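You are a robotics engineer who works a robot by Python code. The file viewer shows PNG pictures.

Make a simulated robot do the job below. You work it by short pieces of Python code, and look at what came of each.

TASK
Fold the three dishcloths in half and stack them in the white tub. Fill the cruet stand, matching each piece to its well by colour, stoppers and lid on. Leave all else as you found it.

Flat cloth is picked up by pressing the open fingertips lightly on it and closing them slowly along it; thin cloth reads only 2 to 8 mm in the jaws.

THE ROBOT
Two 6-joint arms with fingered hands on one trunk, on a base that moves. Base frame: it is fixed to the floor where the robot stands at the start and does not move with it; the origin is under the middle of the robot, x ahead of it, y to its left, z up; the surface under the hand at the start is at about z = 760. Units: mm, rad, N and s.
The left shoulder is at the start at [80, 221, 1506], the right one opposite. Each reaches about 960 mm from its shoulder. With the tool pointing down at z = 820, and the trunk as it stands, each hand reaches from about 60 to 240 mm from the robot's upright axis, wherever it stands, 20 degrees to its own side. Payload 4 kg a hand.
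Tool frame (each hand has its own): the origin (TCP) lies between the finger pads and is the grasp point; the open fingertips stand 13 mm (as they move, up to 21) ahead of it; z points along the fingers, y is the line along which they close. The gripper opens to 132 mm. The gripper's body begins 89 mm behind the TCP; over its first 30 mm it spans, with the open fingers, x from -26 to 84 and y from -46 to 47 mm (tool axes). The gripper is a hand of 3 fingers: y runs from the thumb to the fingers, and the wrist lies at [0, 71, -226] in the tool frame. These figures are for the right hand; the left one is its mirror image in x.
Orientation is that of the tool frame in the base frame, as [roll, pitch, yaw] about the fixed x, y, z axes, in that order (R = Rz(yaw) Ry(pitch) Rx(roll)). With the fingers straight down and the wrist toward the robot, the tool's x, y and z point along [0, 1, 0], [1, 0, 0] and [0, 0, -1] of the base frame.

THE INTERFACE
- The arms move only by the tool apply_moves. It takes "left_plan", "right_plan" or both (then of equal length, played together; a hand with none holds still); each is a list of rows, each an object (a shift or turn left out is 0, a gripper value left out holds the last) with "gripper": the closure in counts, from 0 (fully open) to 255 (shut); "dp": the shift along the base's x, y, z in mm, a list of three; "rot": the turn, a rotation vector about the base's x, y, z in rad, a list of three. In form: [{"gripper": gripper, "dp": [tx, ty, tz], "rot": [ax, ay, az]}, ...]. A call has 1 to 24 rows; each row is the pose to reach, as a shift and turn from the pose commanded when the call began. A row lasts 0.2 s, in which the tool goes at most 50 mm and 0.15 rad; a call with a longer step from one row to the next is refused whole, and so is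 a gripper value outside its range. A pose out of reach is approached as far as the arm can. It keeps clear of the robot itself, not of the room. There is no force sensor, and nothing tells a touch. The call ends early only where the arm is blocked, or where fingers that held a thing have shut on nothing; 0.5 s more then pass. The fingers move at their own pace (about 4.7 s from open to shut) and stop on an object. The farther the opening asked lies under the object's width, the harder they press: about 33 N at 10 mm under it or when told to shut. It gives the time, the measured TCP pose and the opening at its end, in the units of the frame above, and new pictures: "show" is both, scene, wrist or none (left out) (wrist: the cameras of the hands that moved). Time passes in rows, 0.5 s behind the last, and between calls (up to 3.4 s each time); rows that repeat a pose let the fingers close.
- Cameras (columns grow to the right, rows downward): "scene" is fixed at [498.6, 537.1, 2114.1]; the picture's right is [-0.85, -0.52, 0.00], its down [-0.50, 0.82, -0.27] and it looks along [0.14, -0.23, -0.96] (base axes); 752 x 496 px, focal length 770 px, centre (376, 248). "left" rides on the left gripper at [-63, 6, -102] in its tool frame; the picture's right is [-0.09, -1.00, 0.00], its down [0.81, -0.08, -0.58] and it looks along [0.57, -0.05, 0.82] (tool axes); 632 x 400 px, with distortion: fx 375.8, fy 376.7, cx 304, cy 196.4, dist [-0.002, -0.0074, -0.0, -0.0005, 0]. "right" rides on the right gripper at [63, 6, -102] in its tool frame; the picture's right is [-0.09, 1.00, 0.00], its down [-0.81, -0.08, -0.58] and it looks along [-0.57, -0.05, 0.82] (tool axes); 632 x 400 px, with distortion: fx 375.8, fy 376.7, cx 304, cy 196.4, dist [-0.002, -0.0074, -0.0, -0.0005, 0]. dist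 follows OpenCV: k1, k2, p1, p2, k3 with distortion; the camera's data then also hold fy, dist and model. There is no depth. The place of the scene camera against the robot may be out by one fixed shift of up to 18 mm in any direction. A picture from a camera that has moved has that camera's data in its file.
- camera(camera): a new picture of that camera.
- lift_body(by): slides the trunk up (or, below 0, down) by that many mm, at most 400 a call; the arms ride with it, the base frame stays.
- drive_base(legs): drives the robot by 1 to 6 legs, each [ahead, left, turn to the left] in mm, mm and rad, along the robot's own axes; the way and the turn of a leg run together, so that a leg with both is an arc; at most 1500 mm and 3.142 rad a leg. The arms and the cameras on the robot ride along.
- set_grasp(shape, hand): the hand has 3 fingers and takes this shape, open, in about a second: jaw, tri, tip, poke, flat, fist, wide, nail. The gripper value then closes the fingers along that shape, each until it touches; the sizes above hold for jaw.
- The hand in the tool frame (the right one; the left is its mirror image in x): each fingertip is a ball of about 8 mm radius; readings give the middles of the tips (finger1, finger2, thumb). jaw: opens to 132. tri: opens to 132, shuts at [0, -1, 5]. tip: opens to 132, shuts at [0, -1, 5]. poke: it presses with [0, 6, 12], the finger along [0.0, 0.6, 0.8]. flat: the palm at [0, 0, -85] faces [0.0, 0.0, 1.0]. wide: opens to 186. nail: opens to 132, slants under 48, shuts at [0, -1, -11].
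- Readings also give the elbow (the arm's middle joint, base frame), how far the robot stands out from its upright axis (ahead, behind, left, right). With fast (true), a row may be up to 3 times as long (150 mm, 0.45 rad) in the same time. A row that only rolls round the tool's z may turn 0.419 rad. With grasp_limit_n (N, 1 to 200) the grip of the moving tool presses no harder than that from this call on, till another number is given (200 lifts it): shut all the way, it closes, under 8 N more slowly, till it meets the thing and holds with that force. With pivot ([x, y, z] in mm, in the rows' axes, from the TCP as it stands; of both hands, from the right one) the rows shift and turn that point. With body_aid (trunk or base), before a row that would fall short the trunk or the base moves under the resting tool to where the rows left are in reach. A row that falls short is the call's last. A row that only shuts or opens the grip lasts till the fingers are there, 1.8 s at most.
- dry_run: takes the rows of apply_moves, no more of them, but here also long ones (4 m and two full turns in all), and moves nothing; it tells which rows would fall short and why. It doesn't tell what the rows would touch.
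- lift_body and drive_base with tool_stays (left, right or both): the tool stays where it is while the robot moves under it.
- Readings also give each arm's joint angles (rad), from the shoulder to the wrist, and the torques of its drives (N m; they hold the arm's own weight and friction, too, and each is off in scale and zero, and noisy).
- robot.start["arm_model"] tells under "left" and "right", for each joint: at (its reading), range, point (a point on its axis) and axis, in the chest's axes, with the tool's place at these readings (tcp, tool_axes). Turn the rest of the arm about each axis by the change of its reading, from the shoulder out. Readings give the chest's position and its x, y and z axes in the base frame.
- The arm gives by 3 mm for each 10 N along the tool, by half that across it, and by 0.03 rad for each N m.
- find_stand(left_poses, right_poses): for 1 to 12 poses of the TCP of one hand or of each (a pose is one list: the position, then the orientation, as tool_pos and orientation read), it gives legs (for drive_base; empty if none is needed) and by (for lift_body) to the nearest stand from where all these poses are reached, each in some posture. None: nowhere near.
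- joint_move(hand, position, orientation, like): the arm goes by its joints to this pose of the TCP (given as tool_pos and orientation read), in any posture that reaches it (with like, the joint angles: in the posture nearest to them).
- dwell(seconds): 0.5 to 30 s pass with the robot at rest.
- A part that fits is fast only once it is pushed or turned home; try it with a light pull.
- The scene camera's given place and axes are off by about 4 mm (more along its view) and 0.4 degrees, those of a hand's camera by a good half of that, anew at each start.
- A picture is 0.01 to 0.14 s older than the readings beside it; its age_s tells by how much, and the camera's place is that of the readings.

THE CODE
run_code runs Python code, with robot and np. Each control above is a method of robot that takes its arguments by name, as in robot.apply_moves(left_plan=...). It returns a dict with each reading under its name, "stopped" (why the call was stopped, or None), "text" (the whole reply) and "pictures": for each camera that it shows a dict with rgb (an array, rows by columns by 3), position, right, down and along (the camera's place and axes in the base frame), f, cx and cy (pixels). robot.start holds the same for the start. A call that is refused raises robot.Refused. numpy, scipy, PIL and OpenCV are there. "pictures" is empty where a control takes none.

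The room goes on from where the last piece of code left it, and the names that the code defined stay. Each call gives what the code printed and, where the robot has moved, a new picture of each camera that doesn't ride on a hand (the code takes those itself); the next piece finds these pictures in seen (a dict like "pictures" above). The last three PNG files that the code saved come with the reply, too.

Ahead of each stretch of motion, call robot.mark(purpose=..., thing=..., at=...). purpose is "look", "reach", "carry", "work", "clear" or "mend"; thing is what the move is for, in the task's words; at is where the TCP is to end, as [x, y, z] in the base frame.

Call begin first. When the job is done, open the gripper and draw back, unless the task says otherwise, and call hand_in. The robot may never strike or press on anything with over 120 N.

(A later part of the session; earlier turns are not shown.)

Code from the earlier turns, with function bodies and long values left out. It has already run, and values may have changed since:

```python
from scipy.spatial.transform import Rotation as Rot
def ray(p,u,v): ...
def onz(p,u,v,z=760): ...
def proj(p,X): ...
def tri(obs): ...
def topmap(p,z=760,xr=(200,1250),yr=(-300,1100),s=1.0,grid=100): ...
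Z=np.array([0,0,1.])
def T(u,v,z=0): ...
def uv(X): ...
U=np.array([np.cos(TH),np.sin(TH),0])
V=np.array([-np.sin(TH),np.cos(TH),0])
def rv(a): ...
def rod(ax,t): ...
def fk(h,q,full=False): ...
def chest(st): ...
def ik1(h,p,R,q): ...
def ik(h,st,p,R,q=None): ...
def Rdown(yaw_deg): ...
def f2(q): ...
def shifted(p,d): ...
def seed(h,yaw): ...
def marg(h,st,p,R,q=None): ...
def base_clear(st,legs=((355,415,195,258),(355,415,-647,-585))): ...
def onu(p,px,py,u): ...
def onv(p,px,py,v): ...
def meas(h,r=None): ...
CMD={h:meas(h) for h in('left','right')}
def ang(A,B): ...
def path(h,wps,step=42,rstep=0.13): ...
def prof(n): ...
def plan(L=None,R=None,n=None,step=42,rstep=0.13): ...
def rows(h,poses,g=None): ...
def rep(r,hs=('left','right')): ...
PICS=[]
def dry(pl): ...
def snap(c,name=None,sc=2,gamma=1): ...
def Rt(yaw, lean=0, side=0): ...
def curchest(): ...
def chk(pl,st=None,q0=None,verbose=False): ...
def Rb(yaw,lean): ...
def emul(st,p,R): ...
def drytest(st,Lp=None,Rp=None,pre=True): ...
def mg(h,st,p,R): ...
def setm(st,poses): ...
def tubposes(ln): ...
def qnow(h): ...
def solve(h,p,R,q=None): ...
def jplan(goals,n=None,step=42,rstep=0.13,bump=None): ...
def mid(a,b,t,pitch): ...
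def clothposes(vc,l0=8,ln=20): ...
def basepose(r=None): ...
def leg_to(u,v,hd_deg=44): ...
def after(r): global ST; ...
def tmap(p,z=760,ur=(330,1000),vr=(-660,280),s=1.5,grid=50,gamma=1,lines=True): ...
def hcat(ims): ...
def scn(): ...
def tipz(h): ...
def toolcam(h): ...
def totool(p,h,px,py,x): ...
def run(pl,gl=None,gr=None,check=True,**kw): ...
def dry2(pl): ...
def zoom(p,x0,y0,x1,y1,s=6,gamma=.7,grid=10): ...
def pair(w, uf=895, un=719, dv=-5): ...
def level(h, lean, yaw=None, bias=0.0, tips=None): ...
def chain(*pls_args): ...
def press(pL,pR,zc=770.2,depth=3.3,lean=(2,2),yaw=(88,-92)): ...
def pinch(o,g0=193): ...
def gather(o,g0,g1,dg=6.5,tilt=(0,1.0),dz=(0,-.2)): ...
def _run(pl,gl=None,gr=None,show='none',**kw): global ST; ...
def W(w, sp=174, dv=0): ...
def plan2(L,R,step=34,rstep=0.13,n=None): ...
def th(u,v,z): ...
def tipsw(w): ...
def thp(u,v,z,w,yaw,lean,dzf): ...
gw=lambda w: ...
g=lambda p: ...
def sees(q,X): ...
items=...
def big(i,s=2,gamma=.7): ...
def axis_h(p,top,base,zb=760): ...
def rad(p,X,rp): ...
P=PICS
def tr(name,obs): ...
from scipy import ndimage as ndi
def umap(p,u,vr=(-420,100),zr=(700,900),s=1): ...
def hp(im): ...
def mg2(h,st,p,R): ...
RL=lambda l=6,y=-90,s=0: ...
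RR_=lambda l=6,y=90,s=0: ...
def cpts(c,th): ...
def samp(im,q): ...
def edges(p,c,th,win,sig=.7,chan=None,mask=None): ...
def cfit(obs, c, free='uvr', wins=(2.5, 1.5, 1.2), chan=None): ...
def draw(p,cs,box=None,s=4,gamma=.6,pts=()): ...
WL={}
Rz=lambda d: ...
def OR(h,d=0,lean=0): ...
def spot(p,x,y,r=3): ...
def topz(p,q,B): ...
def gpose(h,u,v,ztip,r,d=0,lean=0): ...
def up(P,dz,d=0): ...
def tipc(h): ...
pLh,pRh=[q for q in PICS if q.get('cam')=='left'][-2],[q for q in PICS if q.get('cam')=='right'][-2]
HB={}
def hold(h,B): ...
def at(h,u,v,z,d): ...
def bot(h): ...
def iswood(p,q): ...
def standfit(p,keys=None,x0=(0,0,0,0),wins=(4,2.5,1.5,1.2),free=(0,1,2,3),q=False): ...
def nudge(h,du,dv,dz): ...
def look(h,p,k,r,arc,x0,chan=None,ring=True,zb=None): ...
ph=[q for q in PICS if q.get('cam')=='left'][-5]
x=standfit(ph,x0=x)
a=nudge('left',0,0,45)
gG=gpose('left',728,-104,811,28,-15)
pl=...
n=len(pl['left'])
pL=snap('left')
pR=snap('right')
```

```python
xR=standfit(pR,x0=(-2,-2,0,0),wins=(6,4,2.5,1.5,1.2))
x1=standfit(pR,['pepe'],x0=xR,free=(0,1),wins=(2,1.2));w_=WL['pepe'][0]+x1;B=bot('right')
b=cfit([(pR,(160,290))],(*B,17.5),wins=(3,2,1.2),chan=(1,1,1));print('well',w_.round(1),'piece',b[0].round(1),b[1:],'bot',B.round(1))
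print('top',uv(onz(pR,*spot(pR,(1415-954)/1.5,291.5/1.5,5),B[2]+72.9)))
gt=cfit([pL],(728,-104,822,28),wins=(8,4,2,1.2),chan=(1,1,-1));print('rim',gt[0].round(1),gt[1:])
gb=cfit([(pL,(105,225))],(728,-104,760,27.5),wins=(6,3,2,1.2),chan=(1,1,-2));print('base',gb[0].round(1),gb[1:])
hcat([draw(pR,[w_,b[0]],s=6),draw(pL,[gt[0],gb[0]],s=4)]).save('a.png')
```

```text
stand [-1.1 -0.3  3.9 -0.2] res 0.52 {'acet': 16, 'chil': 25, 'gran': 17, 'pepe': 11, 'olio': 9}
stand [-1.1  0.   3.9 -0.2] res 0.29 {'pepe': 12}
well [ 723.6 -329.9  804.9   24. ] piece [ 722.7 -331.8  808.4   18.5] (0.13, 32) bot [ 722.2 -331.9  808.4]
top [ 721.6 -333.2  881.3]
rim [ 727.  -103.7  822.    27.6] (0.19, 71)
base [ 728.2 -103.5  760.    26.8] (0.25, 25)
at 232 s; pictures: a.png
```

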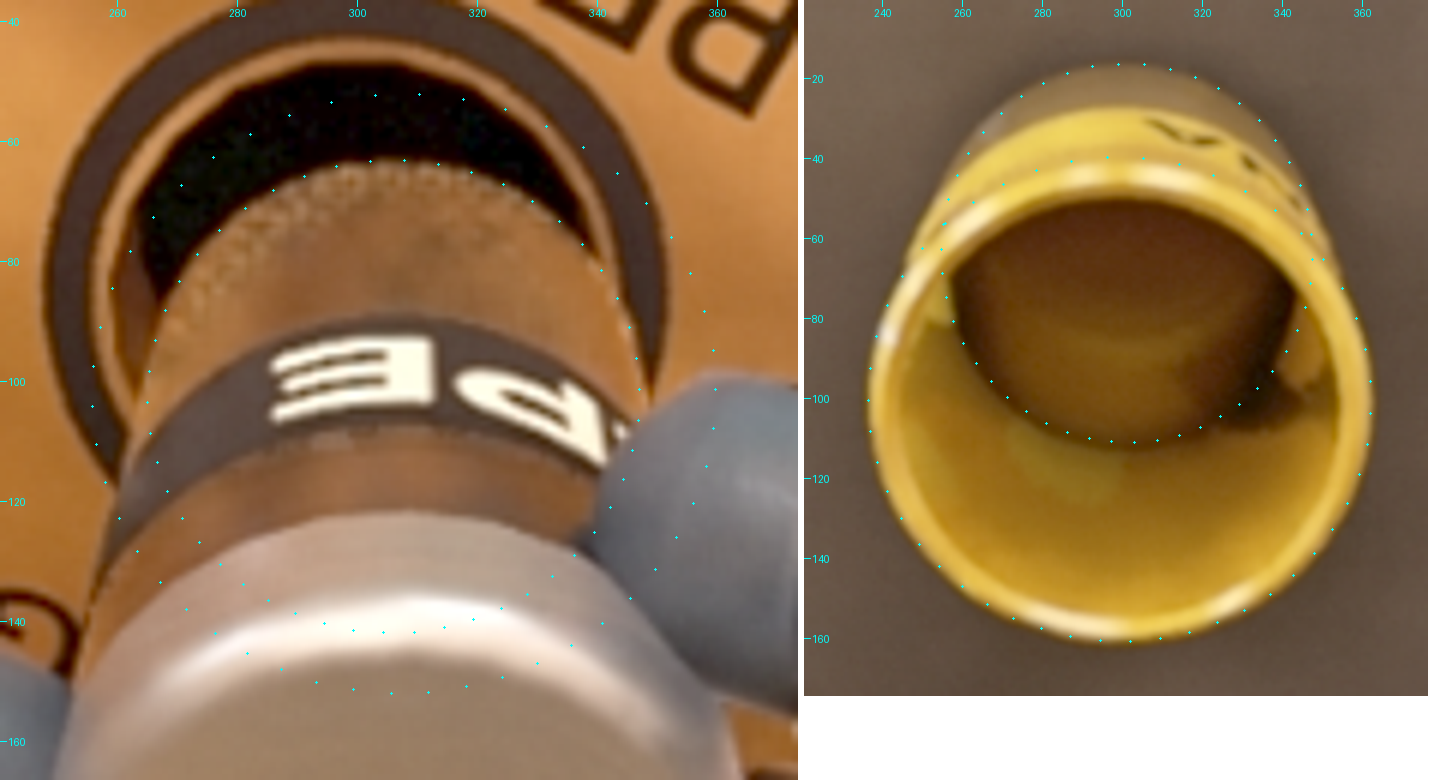

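```python
def coarse(p,keys=None,c0=(-2,-3,-1),rg=(7,7,5)):
    im=ndi.gaussian_filter((p['rgb']/255.)**.7,(1,1,0));th=np.radians(np.arange(0,360,8.));keys=keys or list(WL)
    Pi=np.vstack([cpts(WL[k][0]+[0,0,0,-1.5],th) for k in keys]);Po=np.vstack([cpts(WL[k][0]+[0,0,0,1.5],th) for k in keys])
    q=proj(p,Po);m=(q[:,0]>0)&(q[:,0]<632)&(q[:,1]>0)&(q[:,1]<400)&((Po-p['position'])@np.array(p['along'])>20);Pi,Po=Pi[m],Po[m]
    c=p['rgb'].astype(float)+1;wood=((c[...,0]>60)&(c[...,1]/c[...,0]>.42)&(c[...,1]/c[...,0]<.74)&(c[...,2]/c[...,0]<.42)&(c[...,2]/c[...,0]>.08)).astype(float)[...,None]
    best=(-1,None)
    for dz in np.arange(-rg[2],rg[2]+.1,2)+c0[2]:
        D3=np.array([(a,b,dz) for a in np.arange(-rg[0],rg[0]+.1,1)+c0[0] for b in np.arange(-rg[1],rg[1]+.1,1)+c0[1]]);off=D3[:,:1]*U+D3[:,1:2]*V+D3[:,2:]*Z
        qi=proj(p,(Pi[None]+off[:,None]).reshape(-1,3));qo=proj(p,(Po[None]+off[:,None]).reshape(-1,3))
        s_=(np.minimum(np.linalg.norm(samp(im,qi)-samp(im,qo),axis=1),.2)*samp(wood,qo)[:,0]).reshape(len(D3),-1).sum(1)
        if s_.max()>best[0]: best=(s_.max(),D3[s_.argmax()])
    return np.r_[best[1],0]
x0=coarse(pR);print(x0)
xR=standfit(pR,x0=x0,wins=(2.5,1.5,1.2))
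x1=standfit(pR,['pepe'],x0=xR,free=(0,1),wins=(2,1.2));w_=WL['pepe'][0]+x1
wi=cfit([(pR,(160,290))],(*w_[:3],18.6),wins=(2,1.2),chan=(-1,-1,-1));print(w_.round(1),wi[0].round(1))
draw(pR,[WL[k][0]+xR for k in WL]+[b[0]],box=(0,0,420,320),s=3).save('a.png')
```

```text
[-3. -7. -2.  0.]
stand [-3.4 -6.9 -1.8 -0. ] res 0.33 {'acet': 40, 'chil': 48, 'gran': 54, 'pepe': 52, 'sale': 14, 'olio': 61}
stand [-3.4 -6.7 -1.8 -0. ] res 0.15 {'pepe': 53}
[ 721.3 -336.7  799.2   24.2] [ 721.3 -336.4  799.2   19.1]
at 232 s; pictures: a.png
```

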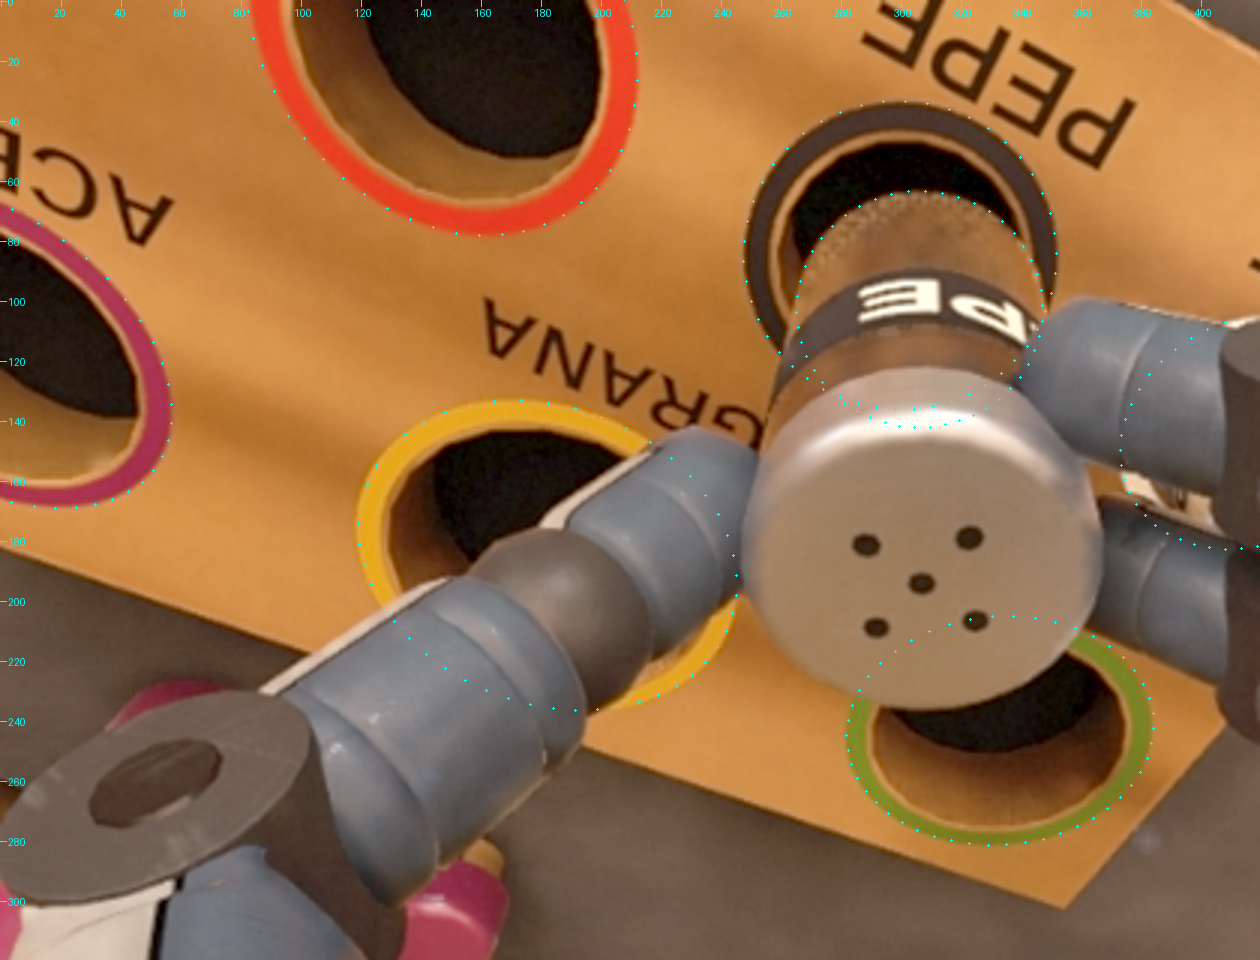

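```python
gG=gpose('left',728,-104.2,809,27.5,-15)
robot.mark(purpose='carry',thing='black pepper shaker',at=list(nudge('right',-.8,-3.9,-38)[0]))
run(plan2([up(gG,25),gG],[nudge('right',-.6,-3,-4),nudge('right',-.8,-3.9,-7.5)],step=26))
pL=snap('left');pR=snap('right');hcat([g(pL),zoom(pR,230,20,380,170,s=4)]).save('m.png')
print(bot('right'));xR=standfit(pR,x0=xR,wins=(2.5,1.5,1.2))
```

```text
t 233.5 stopped None chest [ 325.  -285.2 1448. ]
  left uvz [ 727.6 -103.4  813.5] err [-0.6  0.1  0. ] 0.003 w 74.4 q [-0.34 -0.15 1.74 -0.70 -1.63 -1.52] tau [-0.41 6.98 5.21 -0.46 0.09 -0.04]
  right uvz [ 722.6 -336.4  861.1] err [-0.3  0.7  0.3] 0.006 w 29.6 q [-0.68 -0.09 1.82 -0.69 -1.62 -1.75] tau [1.44 7.40 5.47 -0.55 0.16 -0.07]
[ 721.2 -335.4  800.8]
stand [-3.6 -6.8 -1.7 -0.1] res 0.31 {'acet': 39, 'chil': 52, 'gran': 56, 'pepe': 46, 'olio': 71}
at 234 s; pictures: scene, m.png
```

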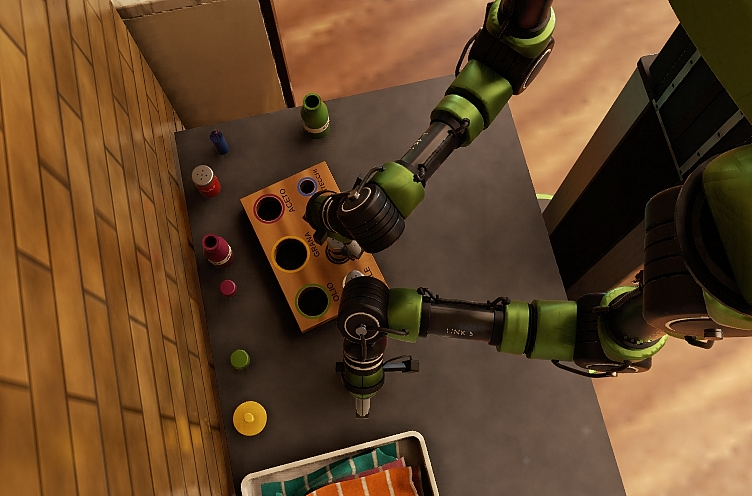

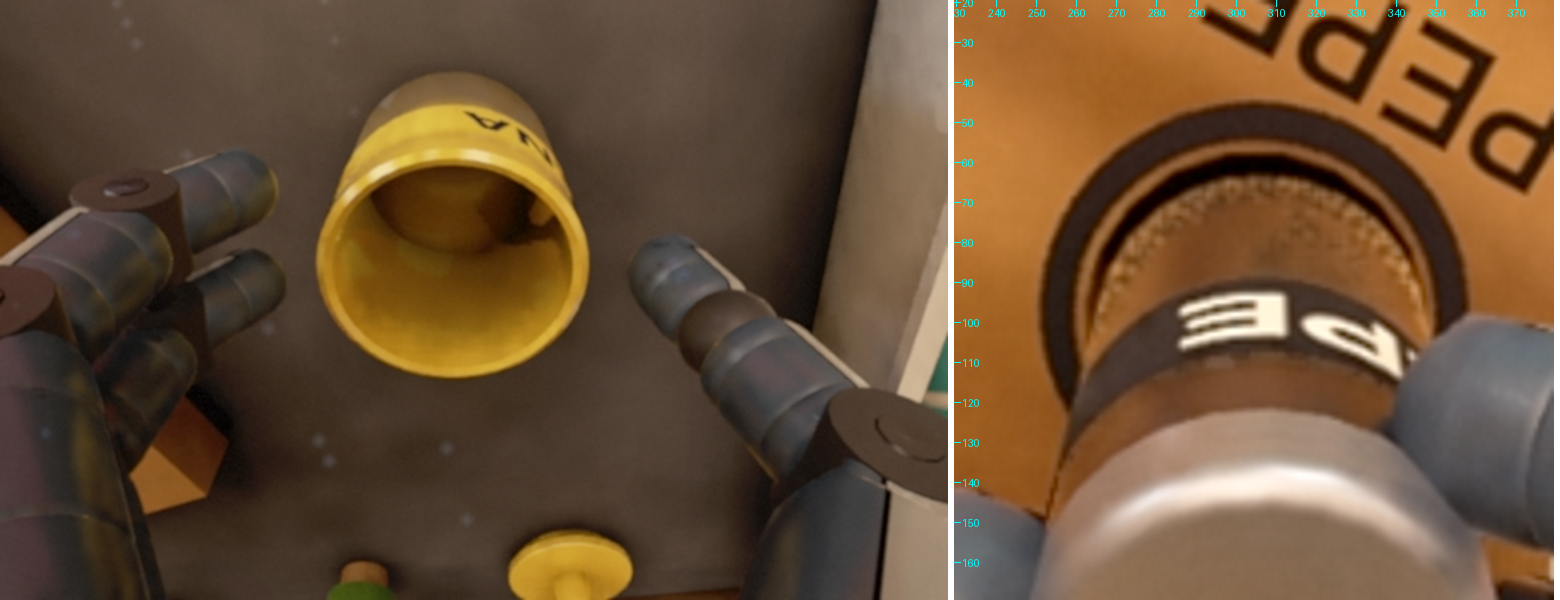

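```python
pL0=pL;pLh=[q for q in PICS if q.get('cam')=='left'][-2]
gt=cfit([pLh,pL0],(727.5,-103.7,820,27.6),free='uvzr',wins=(4,2,1.2),chan=(1,1,-1));print('rim',gt[0].round(1),gt[1:])
zs=(4,11,19,26,30,32,32)
run({'right':[nudge('right',.2,-.4,-z) for z in zs],'left':[gG]*len(zs)},gl=255);print(bot('right'),tipc('left'))
pL=snap('left');pR=snap('right');hcat([g(pL),g(pR)]).save('m.png');print(spot(pR,(1415-954)/1.5,291.5/1.5,5))
```

```text
rim [ 728.7 -103.8  818.1   28.1] (0.3, 144)
t 235.3 stopped None chest [ 324.7 -285.1 1448. ]
  right uvz [ 722.7 -336.6  829.4] err [-0.4  0.9  0.6] 0.004 w 29.6 q [-0.68 -0.09 1.73 -0.69 -1.55 -1.69] tau [1.34 7.03 5.38 -0.41 0.17 -0.10]
  left uvz [ 727.7 -102.9  813.4] err [-0.5  0.6 -0.1] 0.003 w 48.5 q [-0.34 -0.15 1.74 -0.70 -1.63 -1.52] tau [-0.67 7.85 5.44 -0.52 -0.03 -0.09]
[ 721.4 -335.7  769.1] [ 727.  -104.3  809.1   25.9]
(np.float64(306.7739967261433), np.float64(194.26023626891046))
at 235 s; pictures: scene, m.png
```

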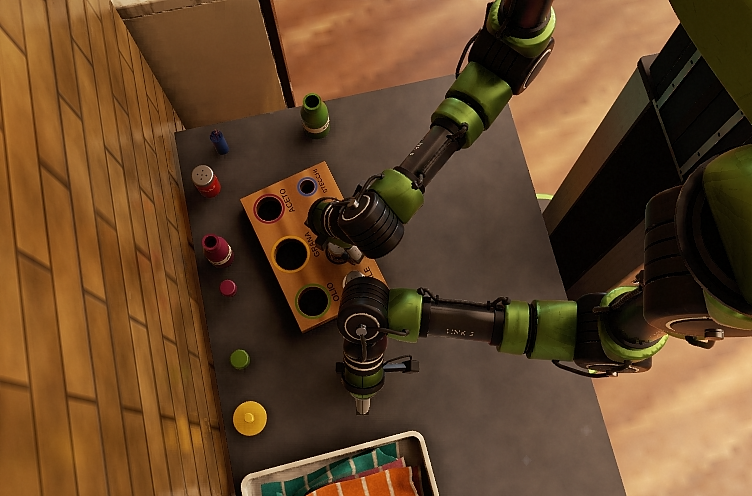

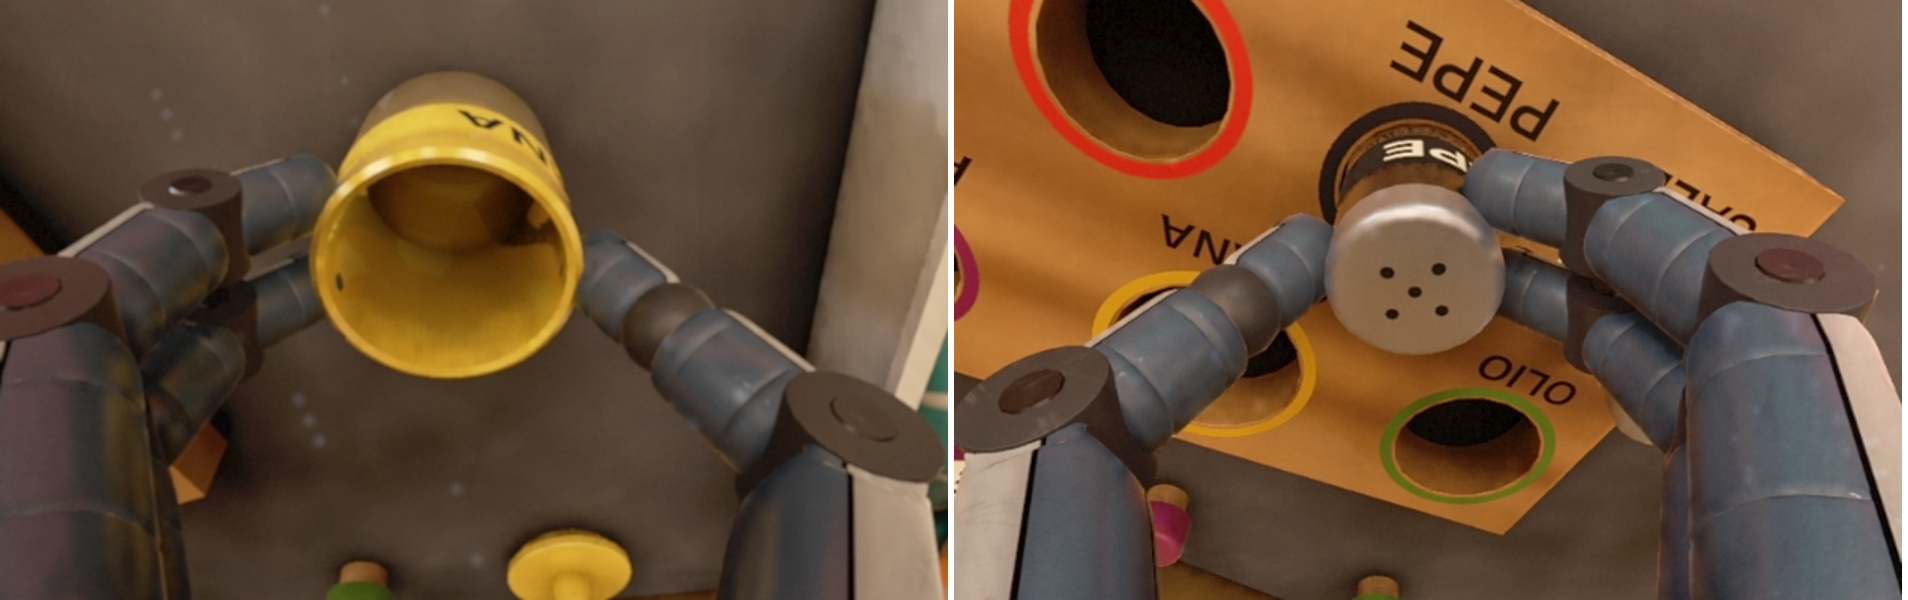

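```python
gt=cfit([pL],(728,-104.6,818.5,28),wins=(4,2,1.2),chan=(1,1,-1));print('rim in hand',gt[0].round(1),gt[1:])
hold('left',(gt[0][0],gt[0][1],760))
robot.mark(purpose='clear',thing='black pepper shaker',at=list(CMD['right'][0]+Z*50))
a=nudge('right',0,0,-1.5)
run({'right':[a]});run({'right':[a]},gr=gw(45))
robot.mark(purpose='carry',thing='yellow cheese pot',at=list(at('left',807.7,-345.6,770,-25)[0]))
gS=gpose('right',897,-591,810,11.8,12,3)
pl=plan2([at('left',728,-105,775,0),at('left',745,-135,815,-4),at('left',788,-235,828,-14),at('left',805,-330,824,-24),at('left',807.7,-345.6,807,-25)],
         [nudge('right',0,0,48),(T(760,-400,892),OR('right',36,1)),(T(850,-530,890),OR('right',20,2)),up(gS,66),up(gS,58)],step=38)
n=len(pl['left'])
run(pl,gr=[gw(45)]*4+[gw(41)]*(n-4))
pL=snap('left');pR=snap('right');hcat([g(pL),g(pR)]).save('m.png')
```

```text
rim in hand [ 728.1 -104.6  818.5   28.2] (0.22, 61)
in tool [ 0.8  1.6 53.4]
t 235.8 stopped None chest [ 324.7 -285.1 1448. ]
  right uvz [ 722.6 -336.8  829.2] err [-0.5  0.6  1.9] 0.005 w 29.6 q [-0.68 -0.09 1.73 -0.69 -1.55 -1.69] tau [1.80 6.02 4.50 -0.43 0.22 -0.03]
t 236.9 stopped None chest [ 324.8 -285.1 1447.9]
  right uvz [ 723.4 -336.6  827.6] err [0.3 0.9 0.3] 0.006 w 44.8 q [-0.68 -0.09 1.72 -0.69 -1.55 -1.69] tau [1.24 7.19 5.77 -0.51 0.08 -0.11]
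t 240.5 stopped None chest [ 326.5 -286.7 1448. ]
  left uvz [ 808.  -344.3  860.6] err [-0.1 -0.4  0.2] 0.003 w 48.1 q [-0.75 0.29 1.36 -0.70 -1.66 -1.58] tau [-0.86 17.48 5.95 -0.59 0.06 -0.06]
  right uvz [ 897.2 -593.4  872.2] err [ 0.1 -0.7 -0.3] 0.004 w 41.4 q [0.04 0.23 1.48 -0.66 -1.47 -1.81] tau [0.65 14.43 5.70 -0.50 0.11 -0.04]
at 241 s; pictures: scene, m.png
```

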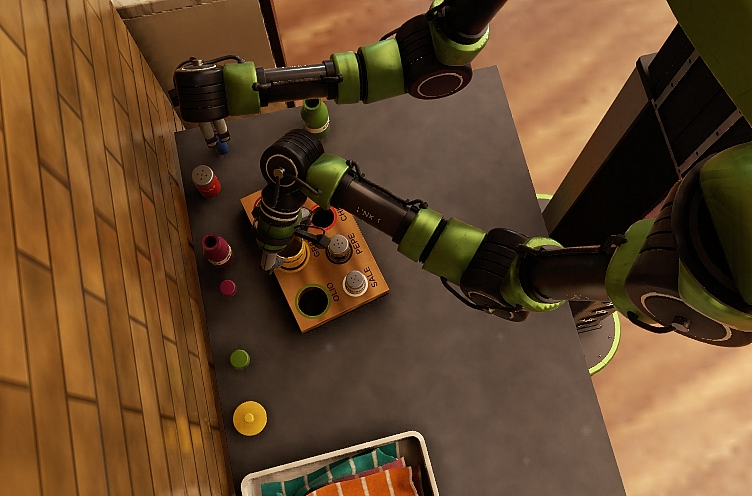

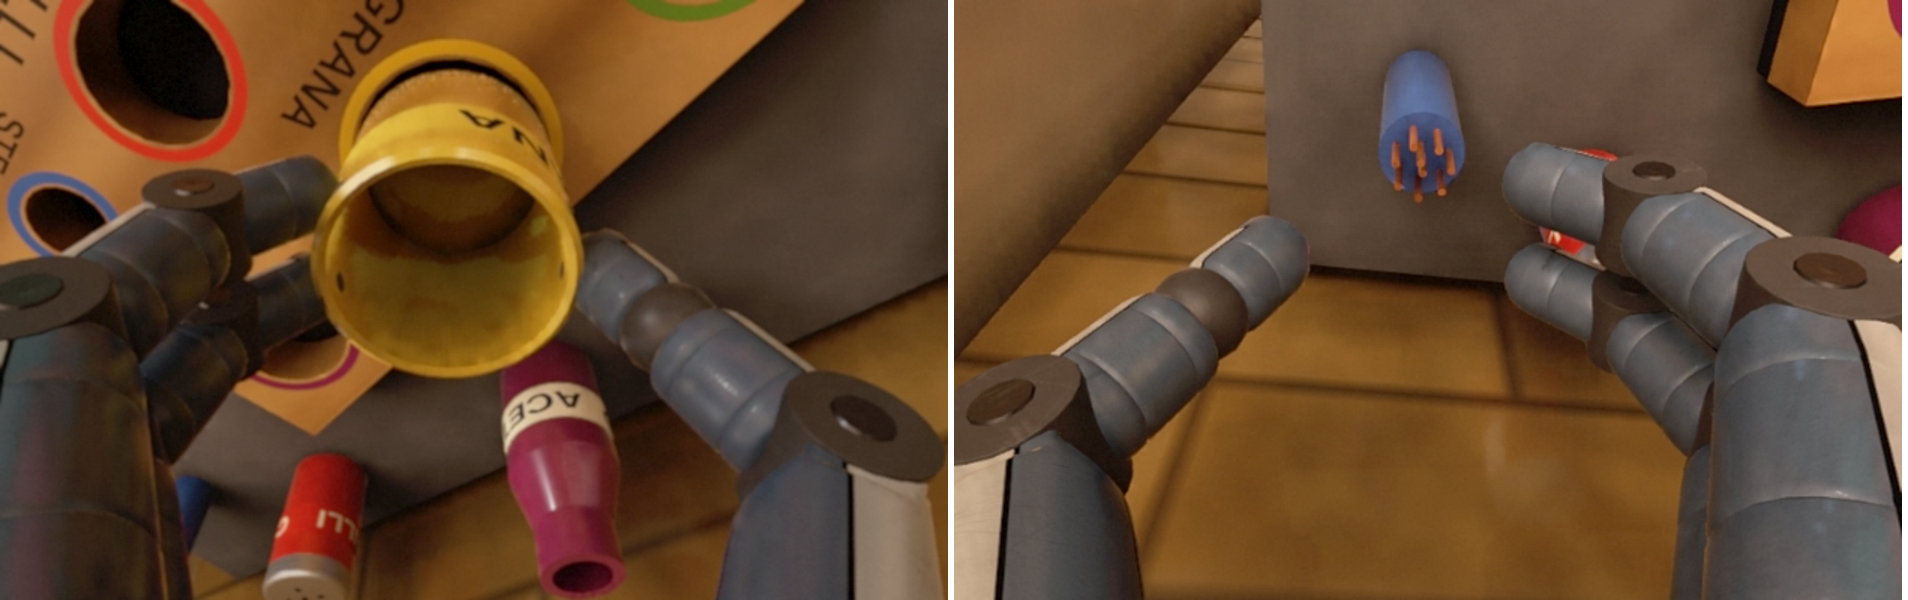

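```python
xL=standfit(pL,x0=coarse(pL),wins=(2.5,1.5,1.2))
x1=standfit(pL,['gran'],x0=xL,free=(0,1),wins=(2,1.2));w_=WL['gran'][0]+x1;B=bot('left')
b=cfit([(pL,(80,200))],(*B,27.3),wins=(3,2,1.2),chan=(1,1,1));print('well',w_.round(1),'piece',b[0].round(1),b[1:],'bot',B.round(1))
gt=cfit([pL],(B[0],B[1],B[2]+58.5,28.2),wins=(3,2,1.2));print('rim',gt[0].round(1),gt[1:])
sb=cfit([(pR,(120,260))],(897,-591,760,12),wins=(5,3,1.2),chan=(-1,0,1));print('stec base',sb[0].round(1),sb[1:])
st_=cfit([(pR,(-100,120)),(pRh,(-60,60))],(897,-591,820,12),free='uvzr',wins=(4,2,1.2),chan=(-1,0,1));print('stec top',st_[0].round(1),st_[1:])
hcat([draw(pL,[w_,b[0],gt[0]],s=4),draw(pR,[sb[0],st_[0]],s=7)]).save('a.png')
```

```text
stand [-1.  -2.5 -3.6 -0.1] res 0.28 {'stec': 47, 'acet': 33, 'chil': 65, 'gran': 50, 'olio': 10}
stand [-1.1 -2.5 -3.6 -0.1] res 0.3 {'gran': 53}
well [ 808.3 -346.1  797.4   33.9] piece [ 808.9 -346.   807.2   28.6] (0.12, 30) bot [ 807.6 -346.1  807.2]
rim [ 807.2 -345.7  865.7   28. ] (0.32, 76)
stec base [ 894.7 -590.4  760.    11.7] (0.16, 35)
stec top [ 893.2 -590.4  824.4   12.1] (0.21, 69)
at 241 s; pictures: a.png
```

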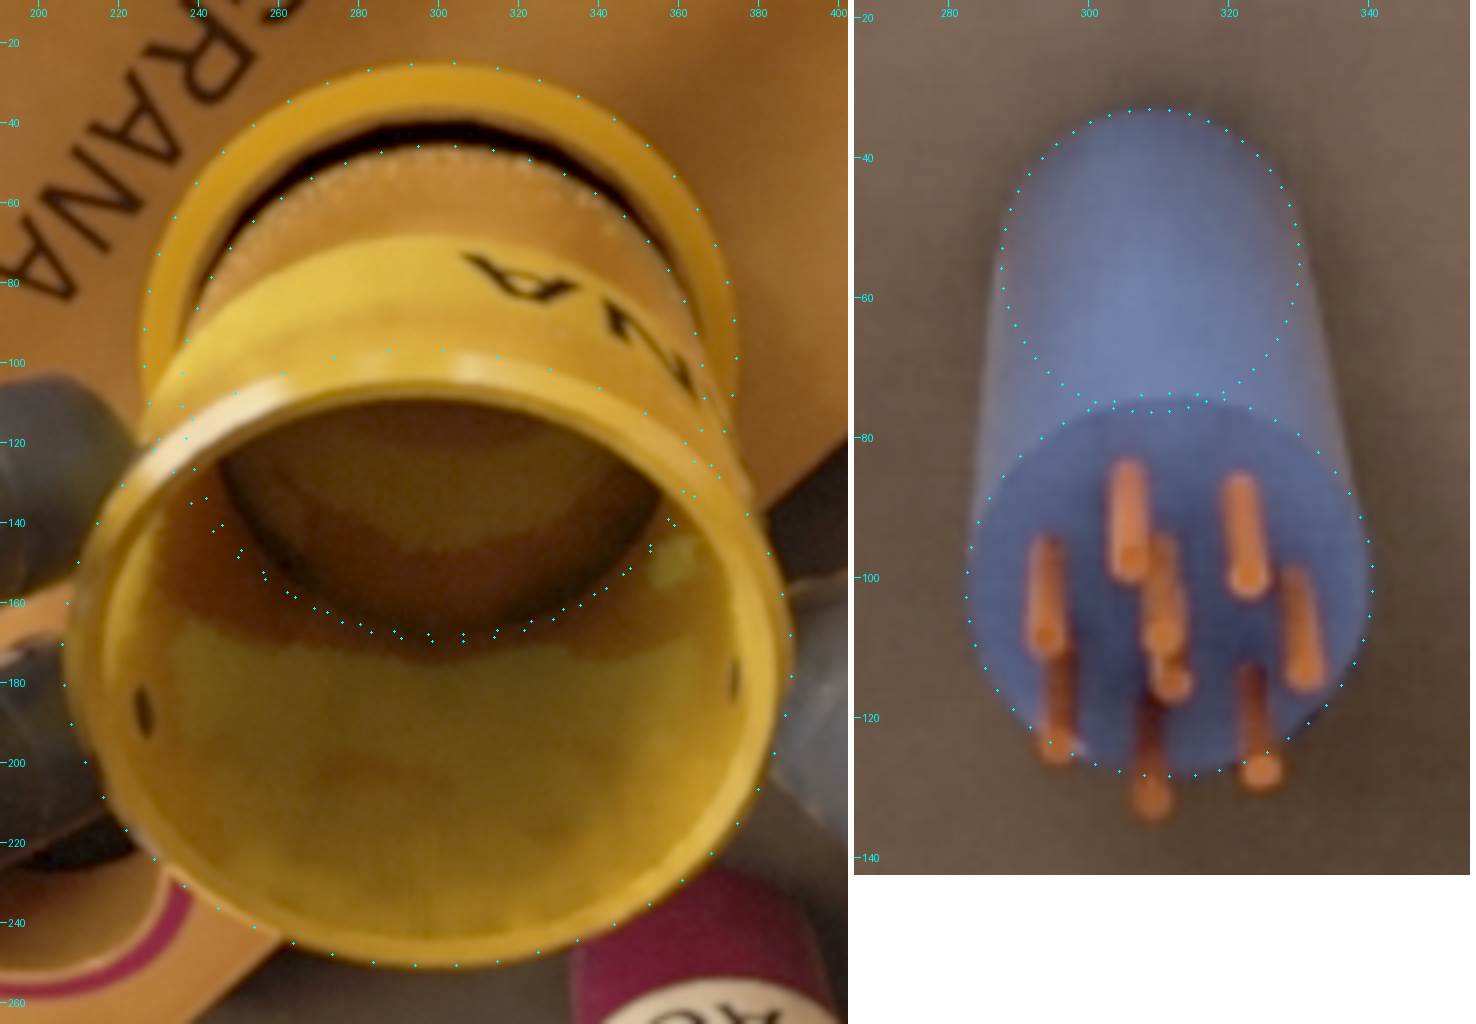

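```python
gS=gpose('right',894.8,-590.2,811,11.8,12,3)
robot.mark(purpose='carry',thing='yellow cheese pot',at=list(nudge('left',0,0,-37)[0]))
run(plan2([nudge('left',.2,0,-4),nudge('left',.2,0,-7.5)],[up(gS,25),gS],step=26))
pL=snap('left');pR=snap('right');hcat([zoom(pL,200,20,400,170,s=4),g(pR)]).save('m.png')
print(bot('left'));xL=standfit(pL,x0=xL,wins=(2.5,1.5,1.2))
```

```text
t 241.8 stopped None chest [ 326.4 -286.6 1448. ]
  left uvz [ 808.2 -344.4  853.4] err [-0.1 -0.5  0.5] 0.003 w 48.1 q [-0.75 0.29 1.33 -0.70 -1.64 -1.56] tau [-0.89 17.97 5.97 -0.53 0.06 -0.06]
  right uvz [ 894.6 -591.6  815.1] err [-0.3  0.3 -0.4] 0.004 w 41.4 q [0.04 0.23 1.31 -0.68 -1.34 -1.71] tau [1.91 14.55 5.87 -0.44 0.21 -0.11]
[ 807.8 -346.2  800. ]
stand [-0.9 -2.5 -3.4 -0.1] res 0.34 {'stec': 28, 'acet': 34, 'chil': 58, 'gran': 49, 'olio': 14}
at 242 s; pictures: scene, m.png
```

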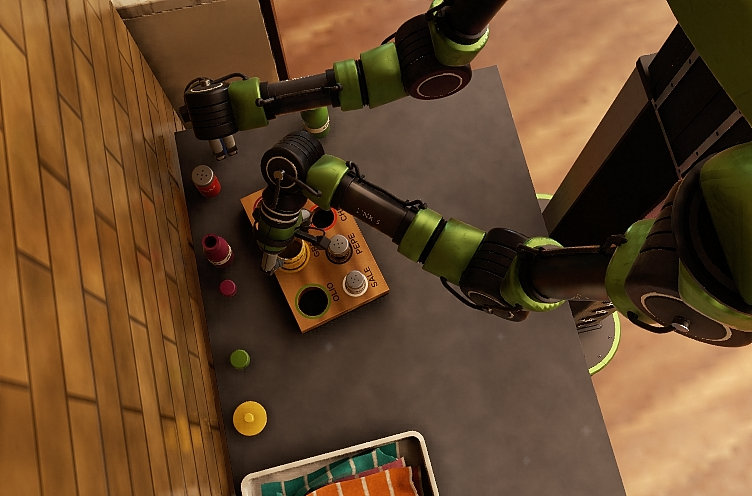

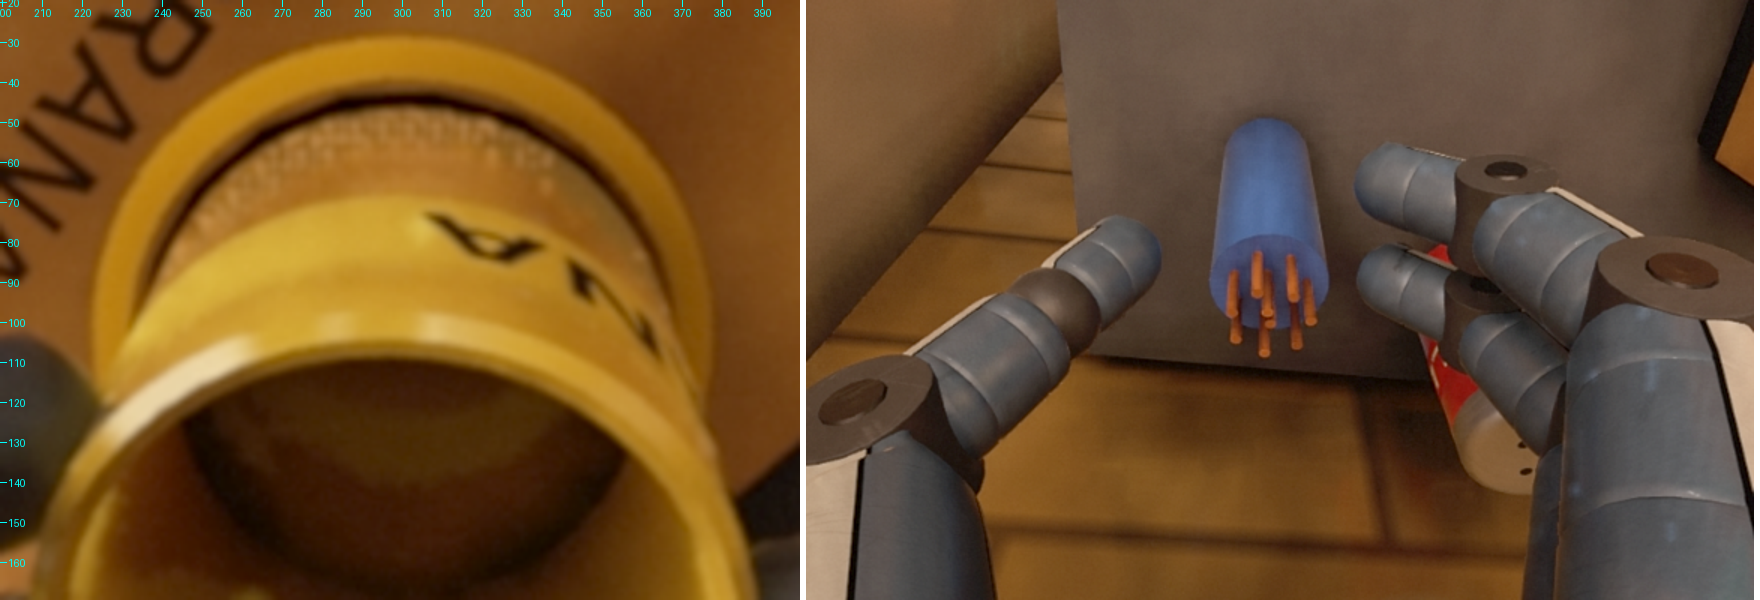

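```python
zs=(4,11,19,26,30,31.5,31.5)
run({'left':[nudge('left',.4,-.1,-z) for z in zs],'right':[gS]*len(zs)},gr=255);print(bot('left'),tipc('right'))
pL=snap('left');pR=snap('right');hcat([g(pL),g(pR)]).save('m.png')
sb=cfit([(pR,(120,260))],(894.7,-590.4,760,11.8),wins=(5,3,1.2),chan=(-1,0,1));print('stec base',sb[0].round(1),sb[1:])
st_=cfit([pR],(894,-590.4,822,12),wins=(5,3,1.2));print('stec top',st_[0].round(1),st_[1:])
```

```text
t 243.7 stopped None chest [ 326.1 -286.6 1448. ]
  left uvz [ 808.8 -344.5  822.6] err [ 0.  -0.5  1.2] 0.004 w 48.1 q [-0.75 0.30 1.23 -0.69 -1.57 -1.50] tau [-1.29 16.30 5.04 -0.25 0.16 -0.02]
  right uvz [ 894.4 -591.7  814.9] err [-0.5  0.3 -0.6] 0.004 w 17.4 q [0.04 0.23 1.31 -0.68 -1.34 -1.71] tau [1.24 15.64 5.48 -0.49 0.19 -0.08]
[ 808.3 -346.4  769.2] [ 897.7 -589.9  810.7   10.5]
stec base [ 895.8 -592.2  760.    12. ] (0.18, 35)
stec top [ 895.4 -590.3  822.    12.2] (0.38, 81)
at 244 s; pictures: scene, m.png
```

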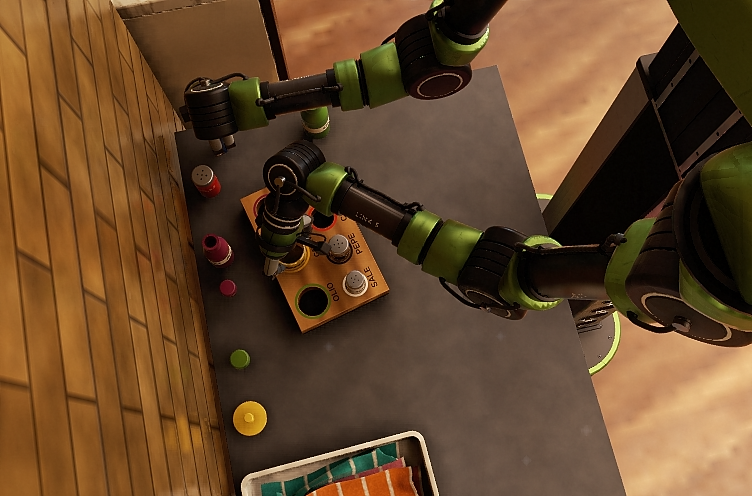

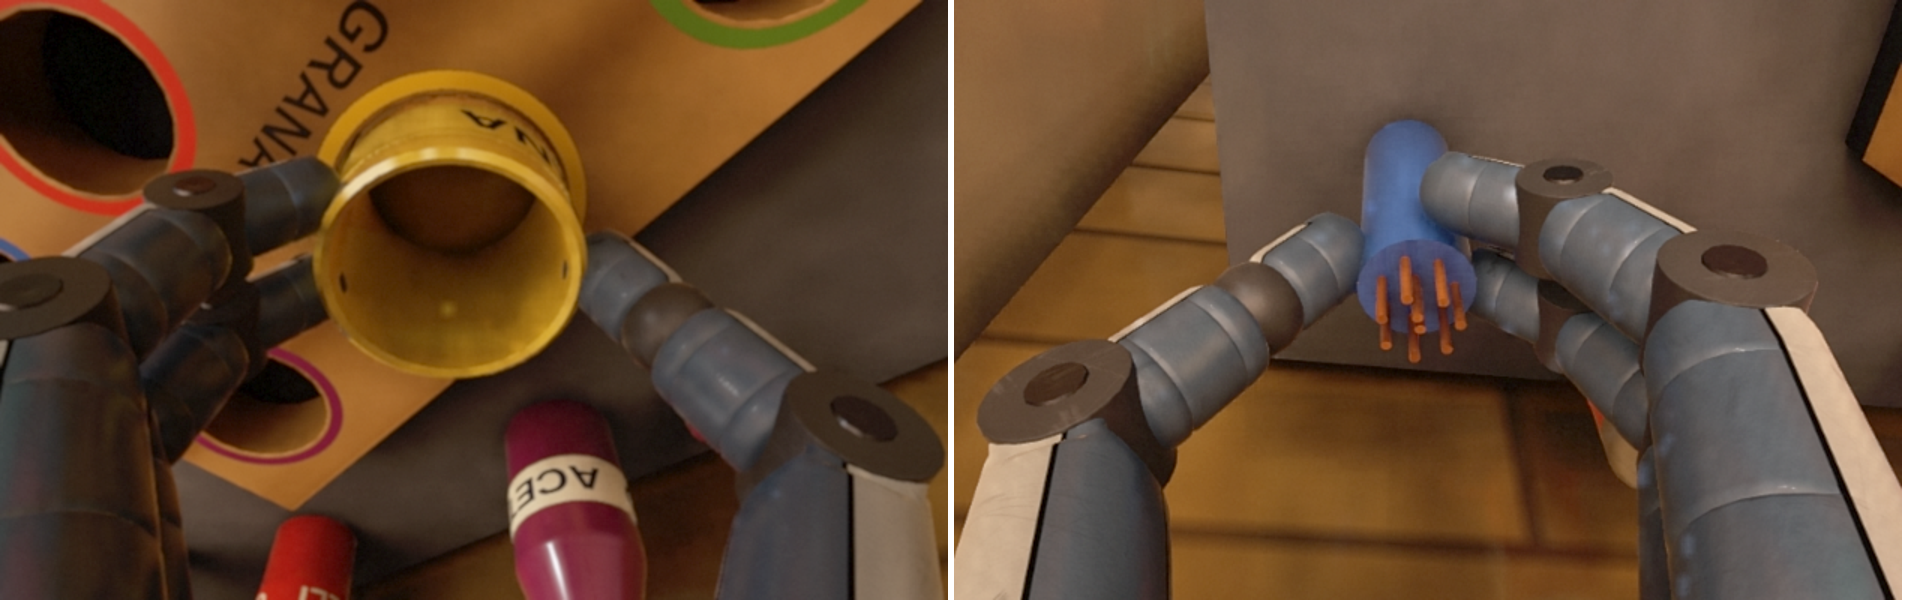

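```python
LP=[i for i,q in enumerate(PICS) if q.get('cam')=='left' and i>134]
for i in LP: print(i,np.round(uv(np.array(PICS[i]['position']))),[k for k in('lid','gst','mst') if sees(PICS[i],T(*items[k],785))])
def crop(p,X,R=45,s=5):
    q=proj(p,X);x,y=int(q[0]),int(q[1]);return zoom(p,max(x-R,0),max(y-R,0),min(x+R,632),min(y+R,400),s=s,grid=10)
ii=[i for i in LP if sees(PICS[i],T(933,-83,780))]
hcat([crop(PICS[i],T(933,-83,778),55,4) for i in ii[:2]+ii[-3:-1]]).save('a.png')
ii=[i for i in LP if sees(PICS[i],T(931,-183,780))];print(ii)
hcat([crop(PICS[i],T(931,-184,780),42,5) for i in (ii[1],ii[3],ii[-3])]+[crop(PICS[ii[3]],T(929,-312,780),42,5)]).save('b.png')
```

```text
140 [ 759. -131. 1003.] ['lid', 'gst', 'mst']
143 [ 788. -148.  923.] ['lid', 'gst']
145 [ 788. -147.  923.] ['lid', 'gst']
147 [ 663. -224.  973.] ['gst', 'mst']
148 [ 660. -224.  964.] ['gst', 'mst']
149 [ 659. -225.  938.] ['mst']
150 [ 660. -224.  935.] ['mst']
151 [ 660. -224.  933.] ['mst']
152 [665. -91. 980.] ['lid', 'gst', 'mst']
154 [665. -92. 916.] ['lid']
156 [665. -92. 916.] ['lid']
158 [ 756. -307.  963.] ['mst']
160 [ 756. -307.  956.] ['mst']
162 [ 757. -307.  925.] ['mst']
[140, 143, 145, 147, 148, 149, 152]
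at 244 s; pictures: a.png, b.png
```

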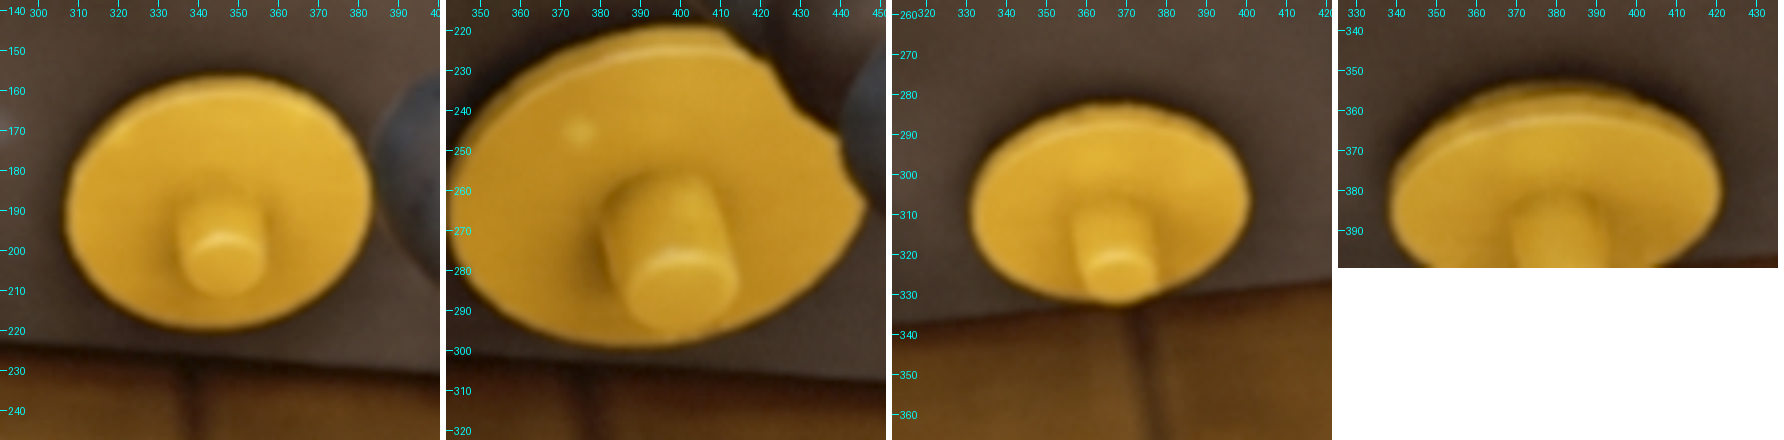

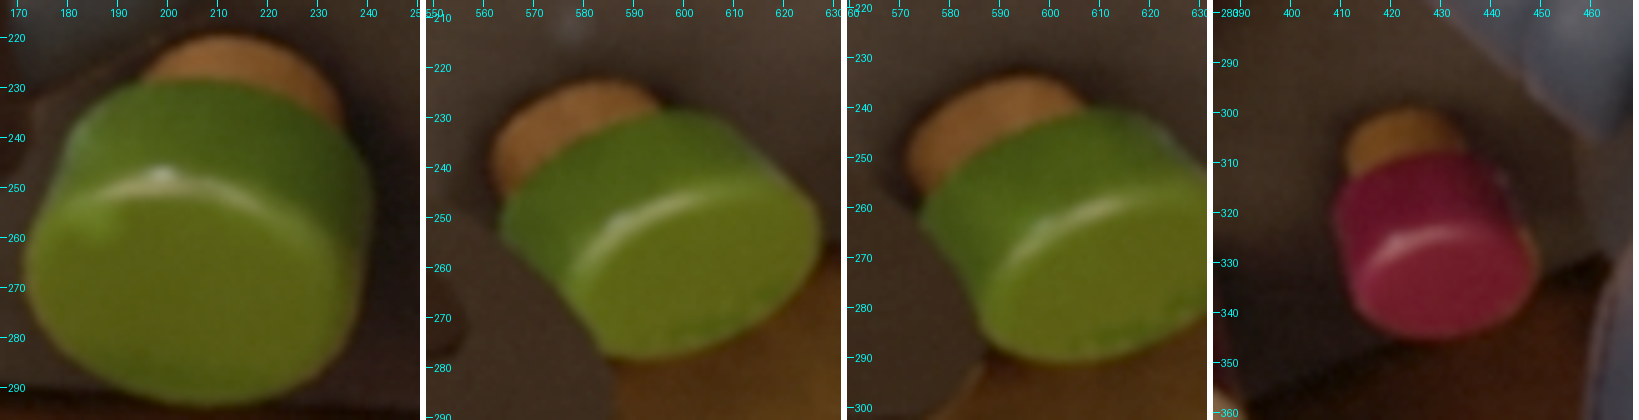

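```python
tr('lid disc',[(P[140],(345,190)),(P[152],(366,309)),(P[143],(394.5,261.5))])
tr('knob',[(P[140],(346.5,203)),(P[152],(368,326)),(P[143],(400,285))])
tr('gst',[(P[143],(205,272)),(P[147],(603,261))])
print('wrist extent',uv(onz(seen['scene'] if False else scn(),181,112,1050)))
def hold(h,B,axis=None):
    p,R=meas(h);R0=CMD[h][1].copy()
    if axis is not None:
        a=axis[0]*U+axis[1]*V+axis[2]*Z;a/=np.linalg.norm(a);R0=Rot.from_rotvec(np.cross(a,Z)).as_matrix()@R0
    HB[h]=(R.T@(T(*B)-p),R.T@Z,R0);print('in tool',HB[h][0].round(1))
hold('right',(895.8,-592.2,760),(-.4,1.6,62))
robot.mark(purpose='clear',thing='yellow cheese pot',at=list(CMD['left'][0]+Z*55))
run({'left':[CMD['left']]},gl=gw(66))
robot.mark(purpose='carry',thing='blue toothpick holder',at=list(at('right',752.5,-467.5,770,13)[0]))
gLid=gpose('left',933.5,-84,783,8,-10,3)
pl=plan2([nudge('left',0,0,50),(T(845,-270,885),OR('left',-30,1)),(T(905,-140,870),OR('left',-16,3)),up(gLid,62),up(gLid,52)],
         [at('right',895.8,-592.2,785,0),at('right',875,-580,820,2),at('right',800,-510,826,9),at('right',757,-471,818,13),at('right',752.5,-467.5,807,13)],step=38)
n=len(pl['left'])
run(pl,gl=[gw(66)]*4+[gw(34)]*(n-4))
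pL=snap('left');pR=snap('right');hcat([g(pL),g(pR)]).save('m.png')
```

```text
lid disc [932.9 -83.6 773.5] [0.3, 0.5, 0.6]
knob [931.8 -84.3 791.1] [0.2, 0.5, 0.4]
gst [ 929.7 -183.8  792.8] [0.0, 0.0]
wrist extent [ 914.9 -525.  1050. ]
in tool [ 1.8 -0.9 54.9]
t 244.9 stopped None chest [ 326.3 -286.7 1448. ]
  left uvz [ 808.4 -344.6  821.6] err [-0.3 -0.6  0.2] 0.003 w 64.8 q [-0.75 0.30 1.22 -0.70 -1.57 -1.50] tau [-0.95 17.49 5.45 -0.49 0.00 -0.07]
t 248.1 stopped None chest [ 326.1 -285.6 1448. ]
  left uvz [933.7 -81.4 839.6] err [0.1 0.2 0.1] 0.003 w 33.7 q [-0.17 0.37 1.18 -0.70 -1.51 -1.52] tau [-1.09 18.35 5.80 -0.51 0.03 -0.06]
  right uvz [ 751.6 -467.5  862. ] err [-0.3  0.9  0.1] 0.002 w 17.4 q [-0.29 -0.16 1.89 -0.66 -1.57 -1.75] tau [1.54 6.77 5.69 -0.47 0.20 -0.08]
at 248 s; pictures: scene, m.png
```

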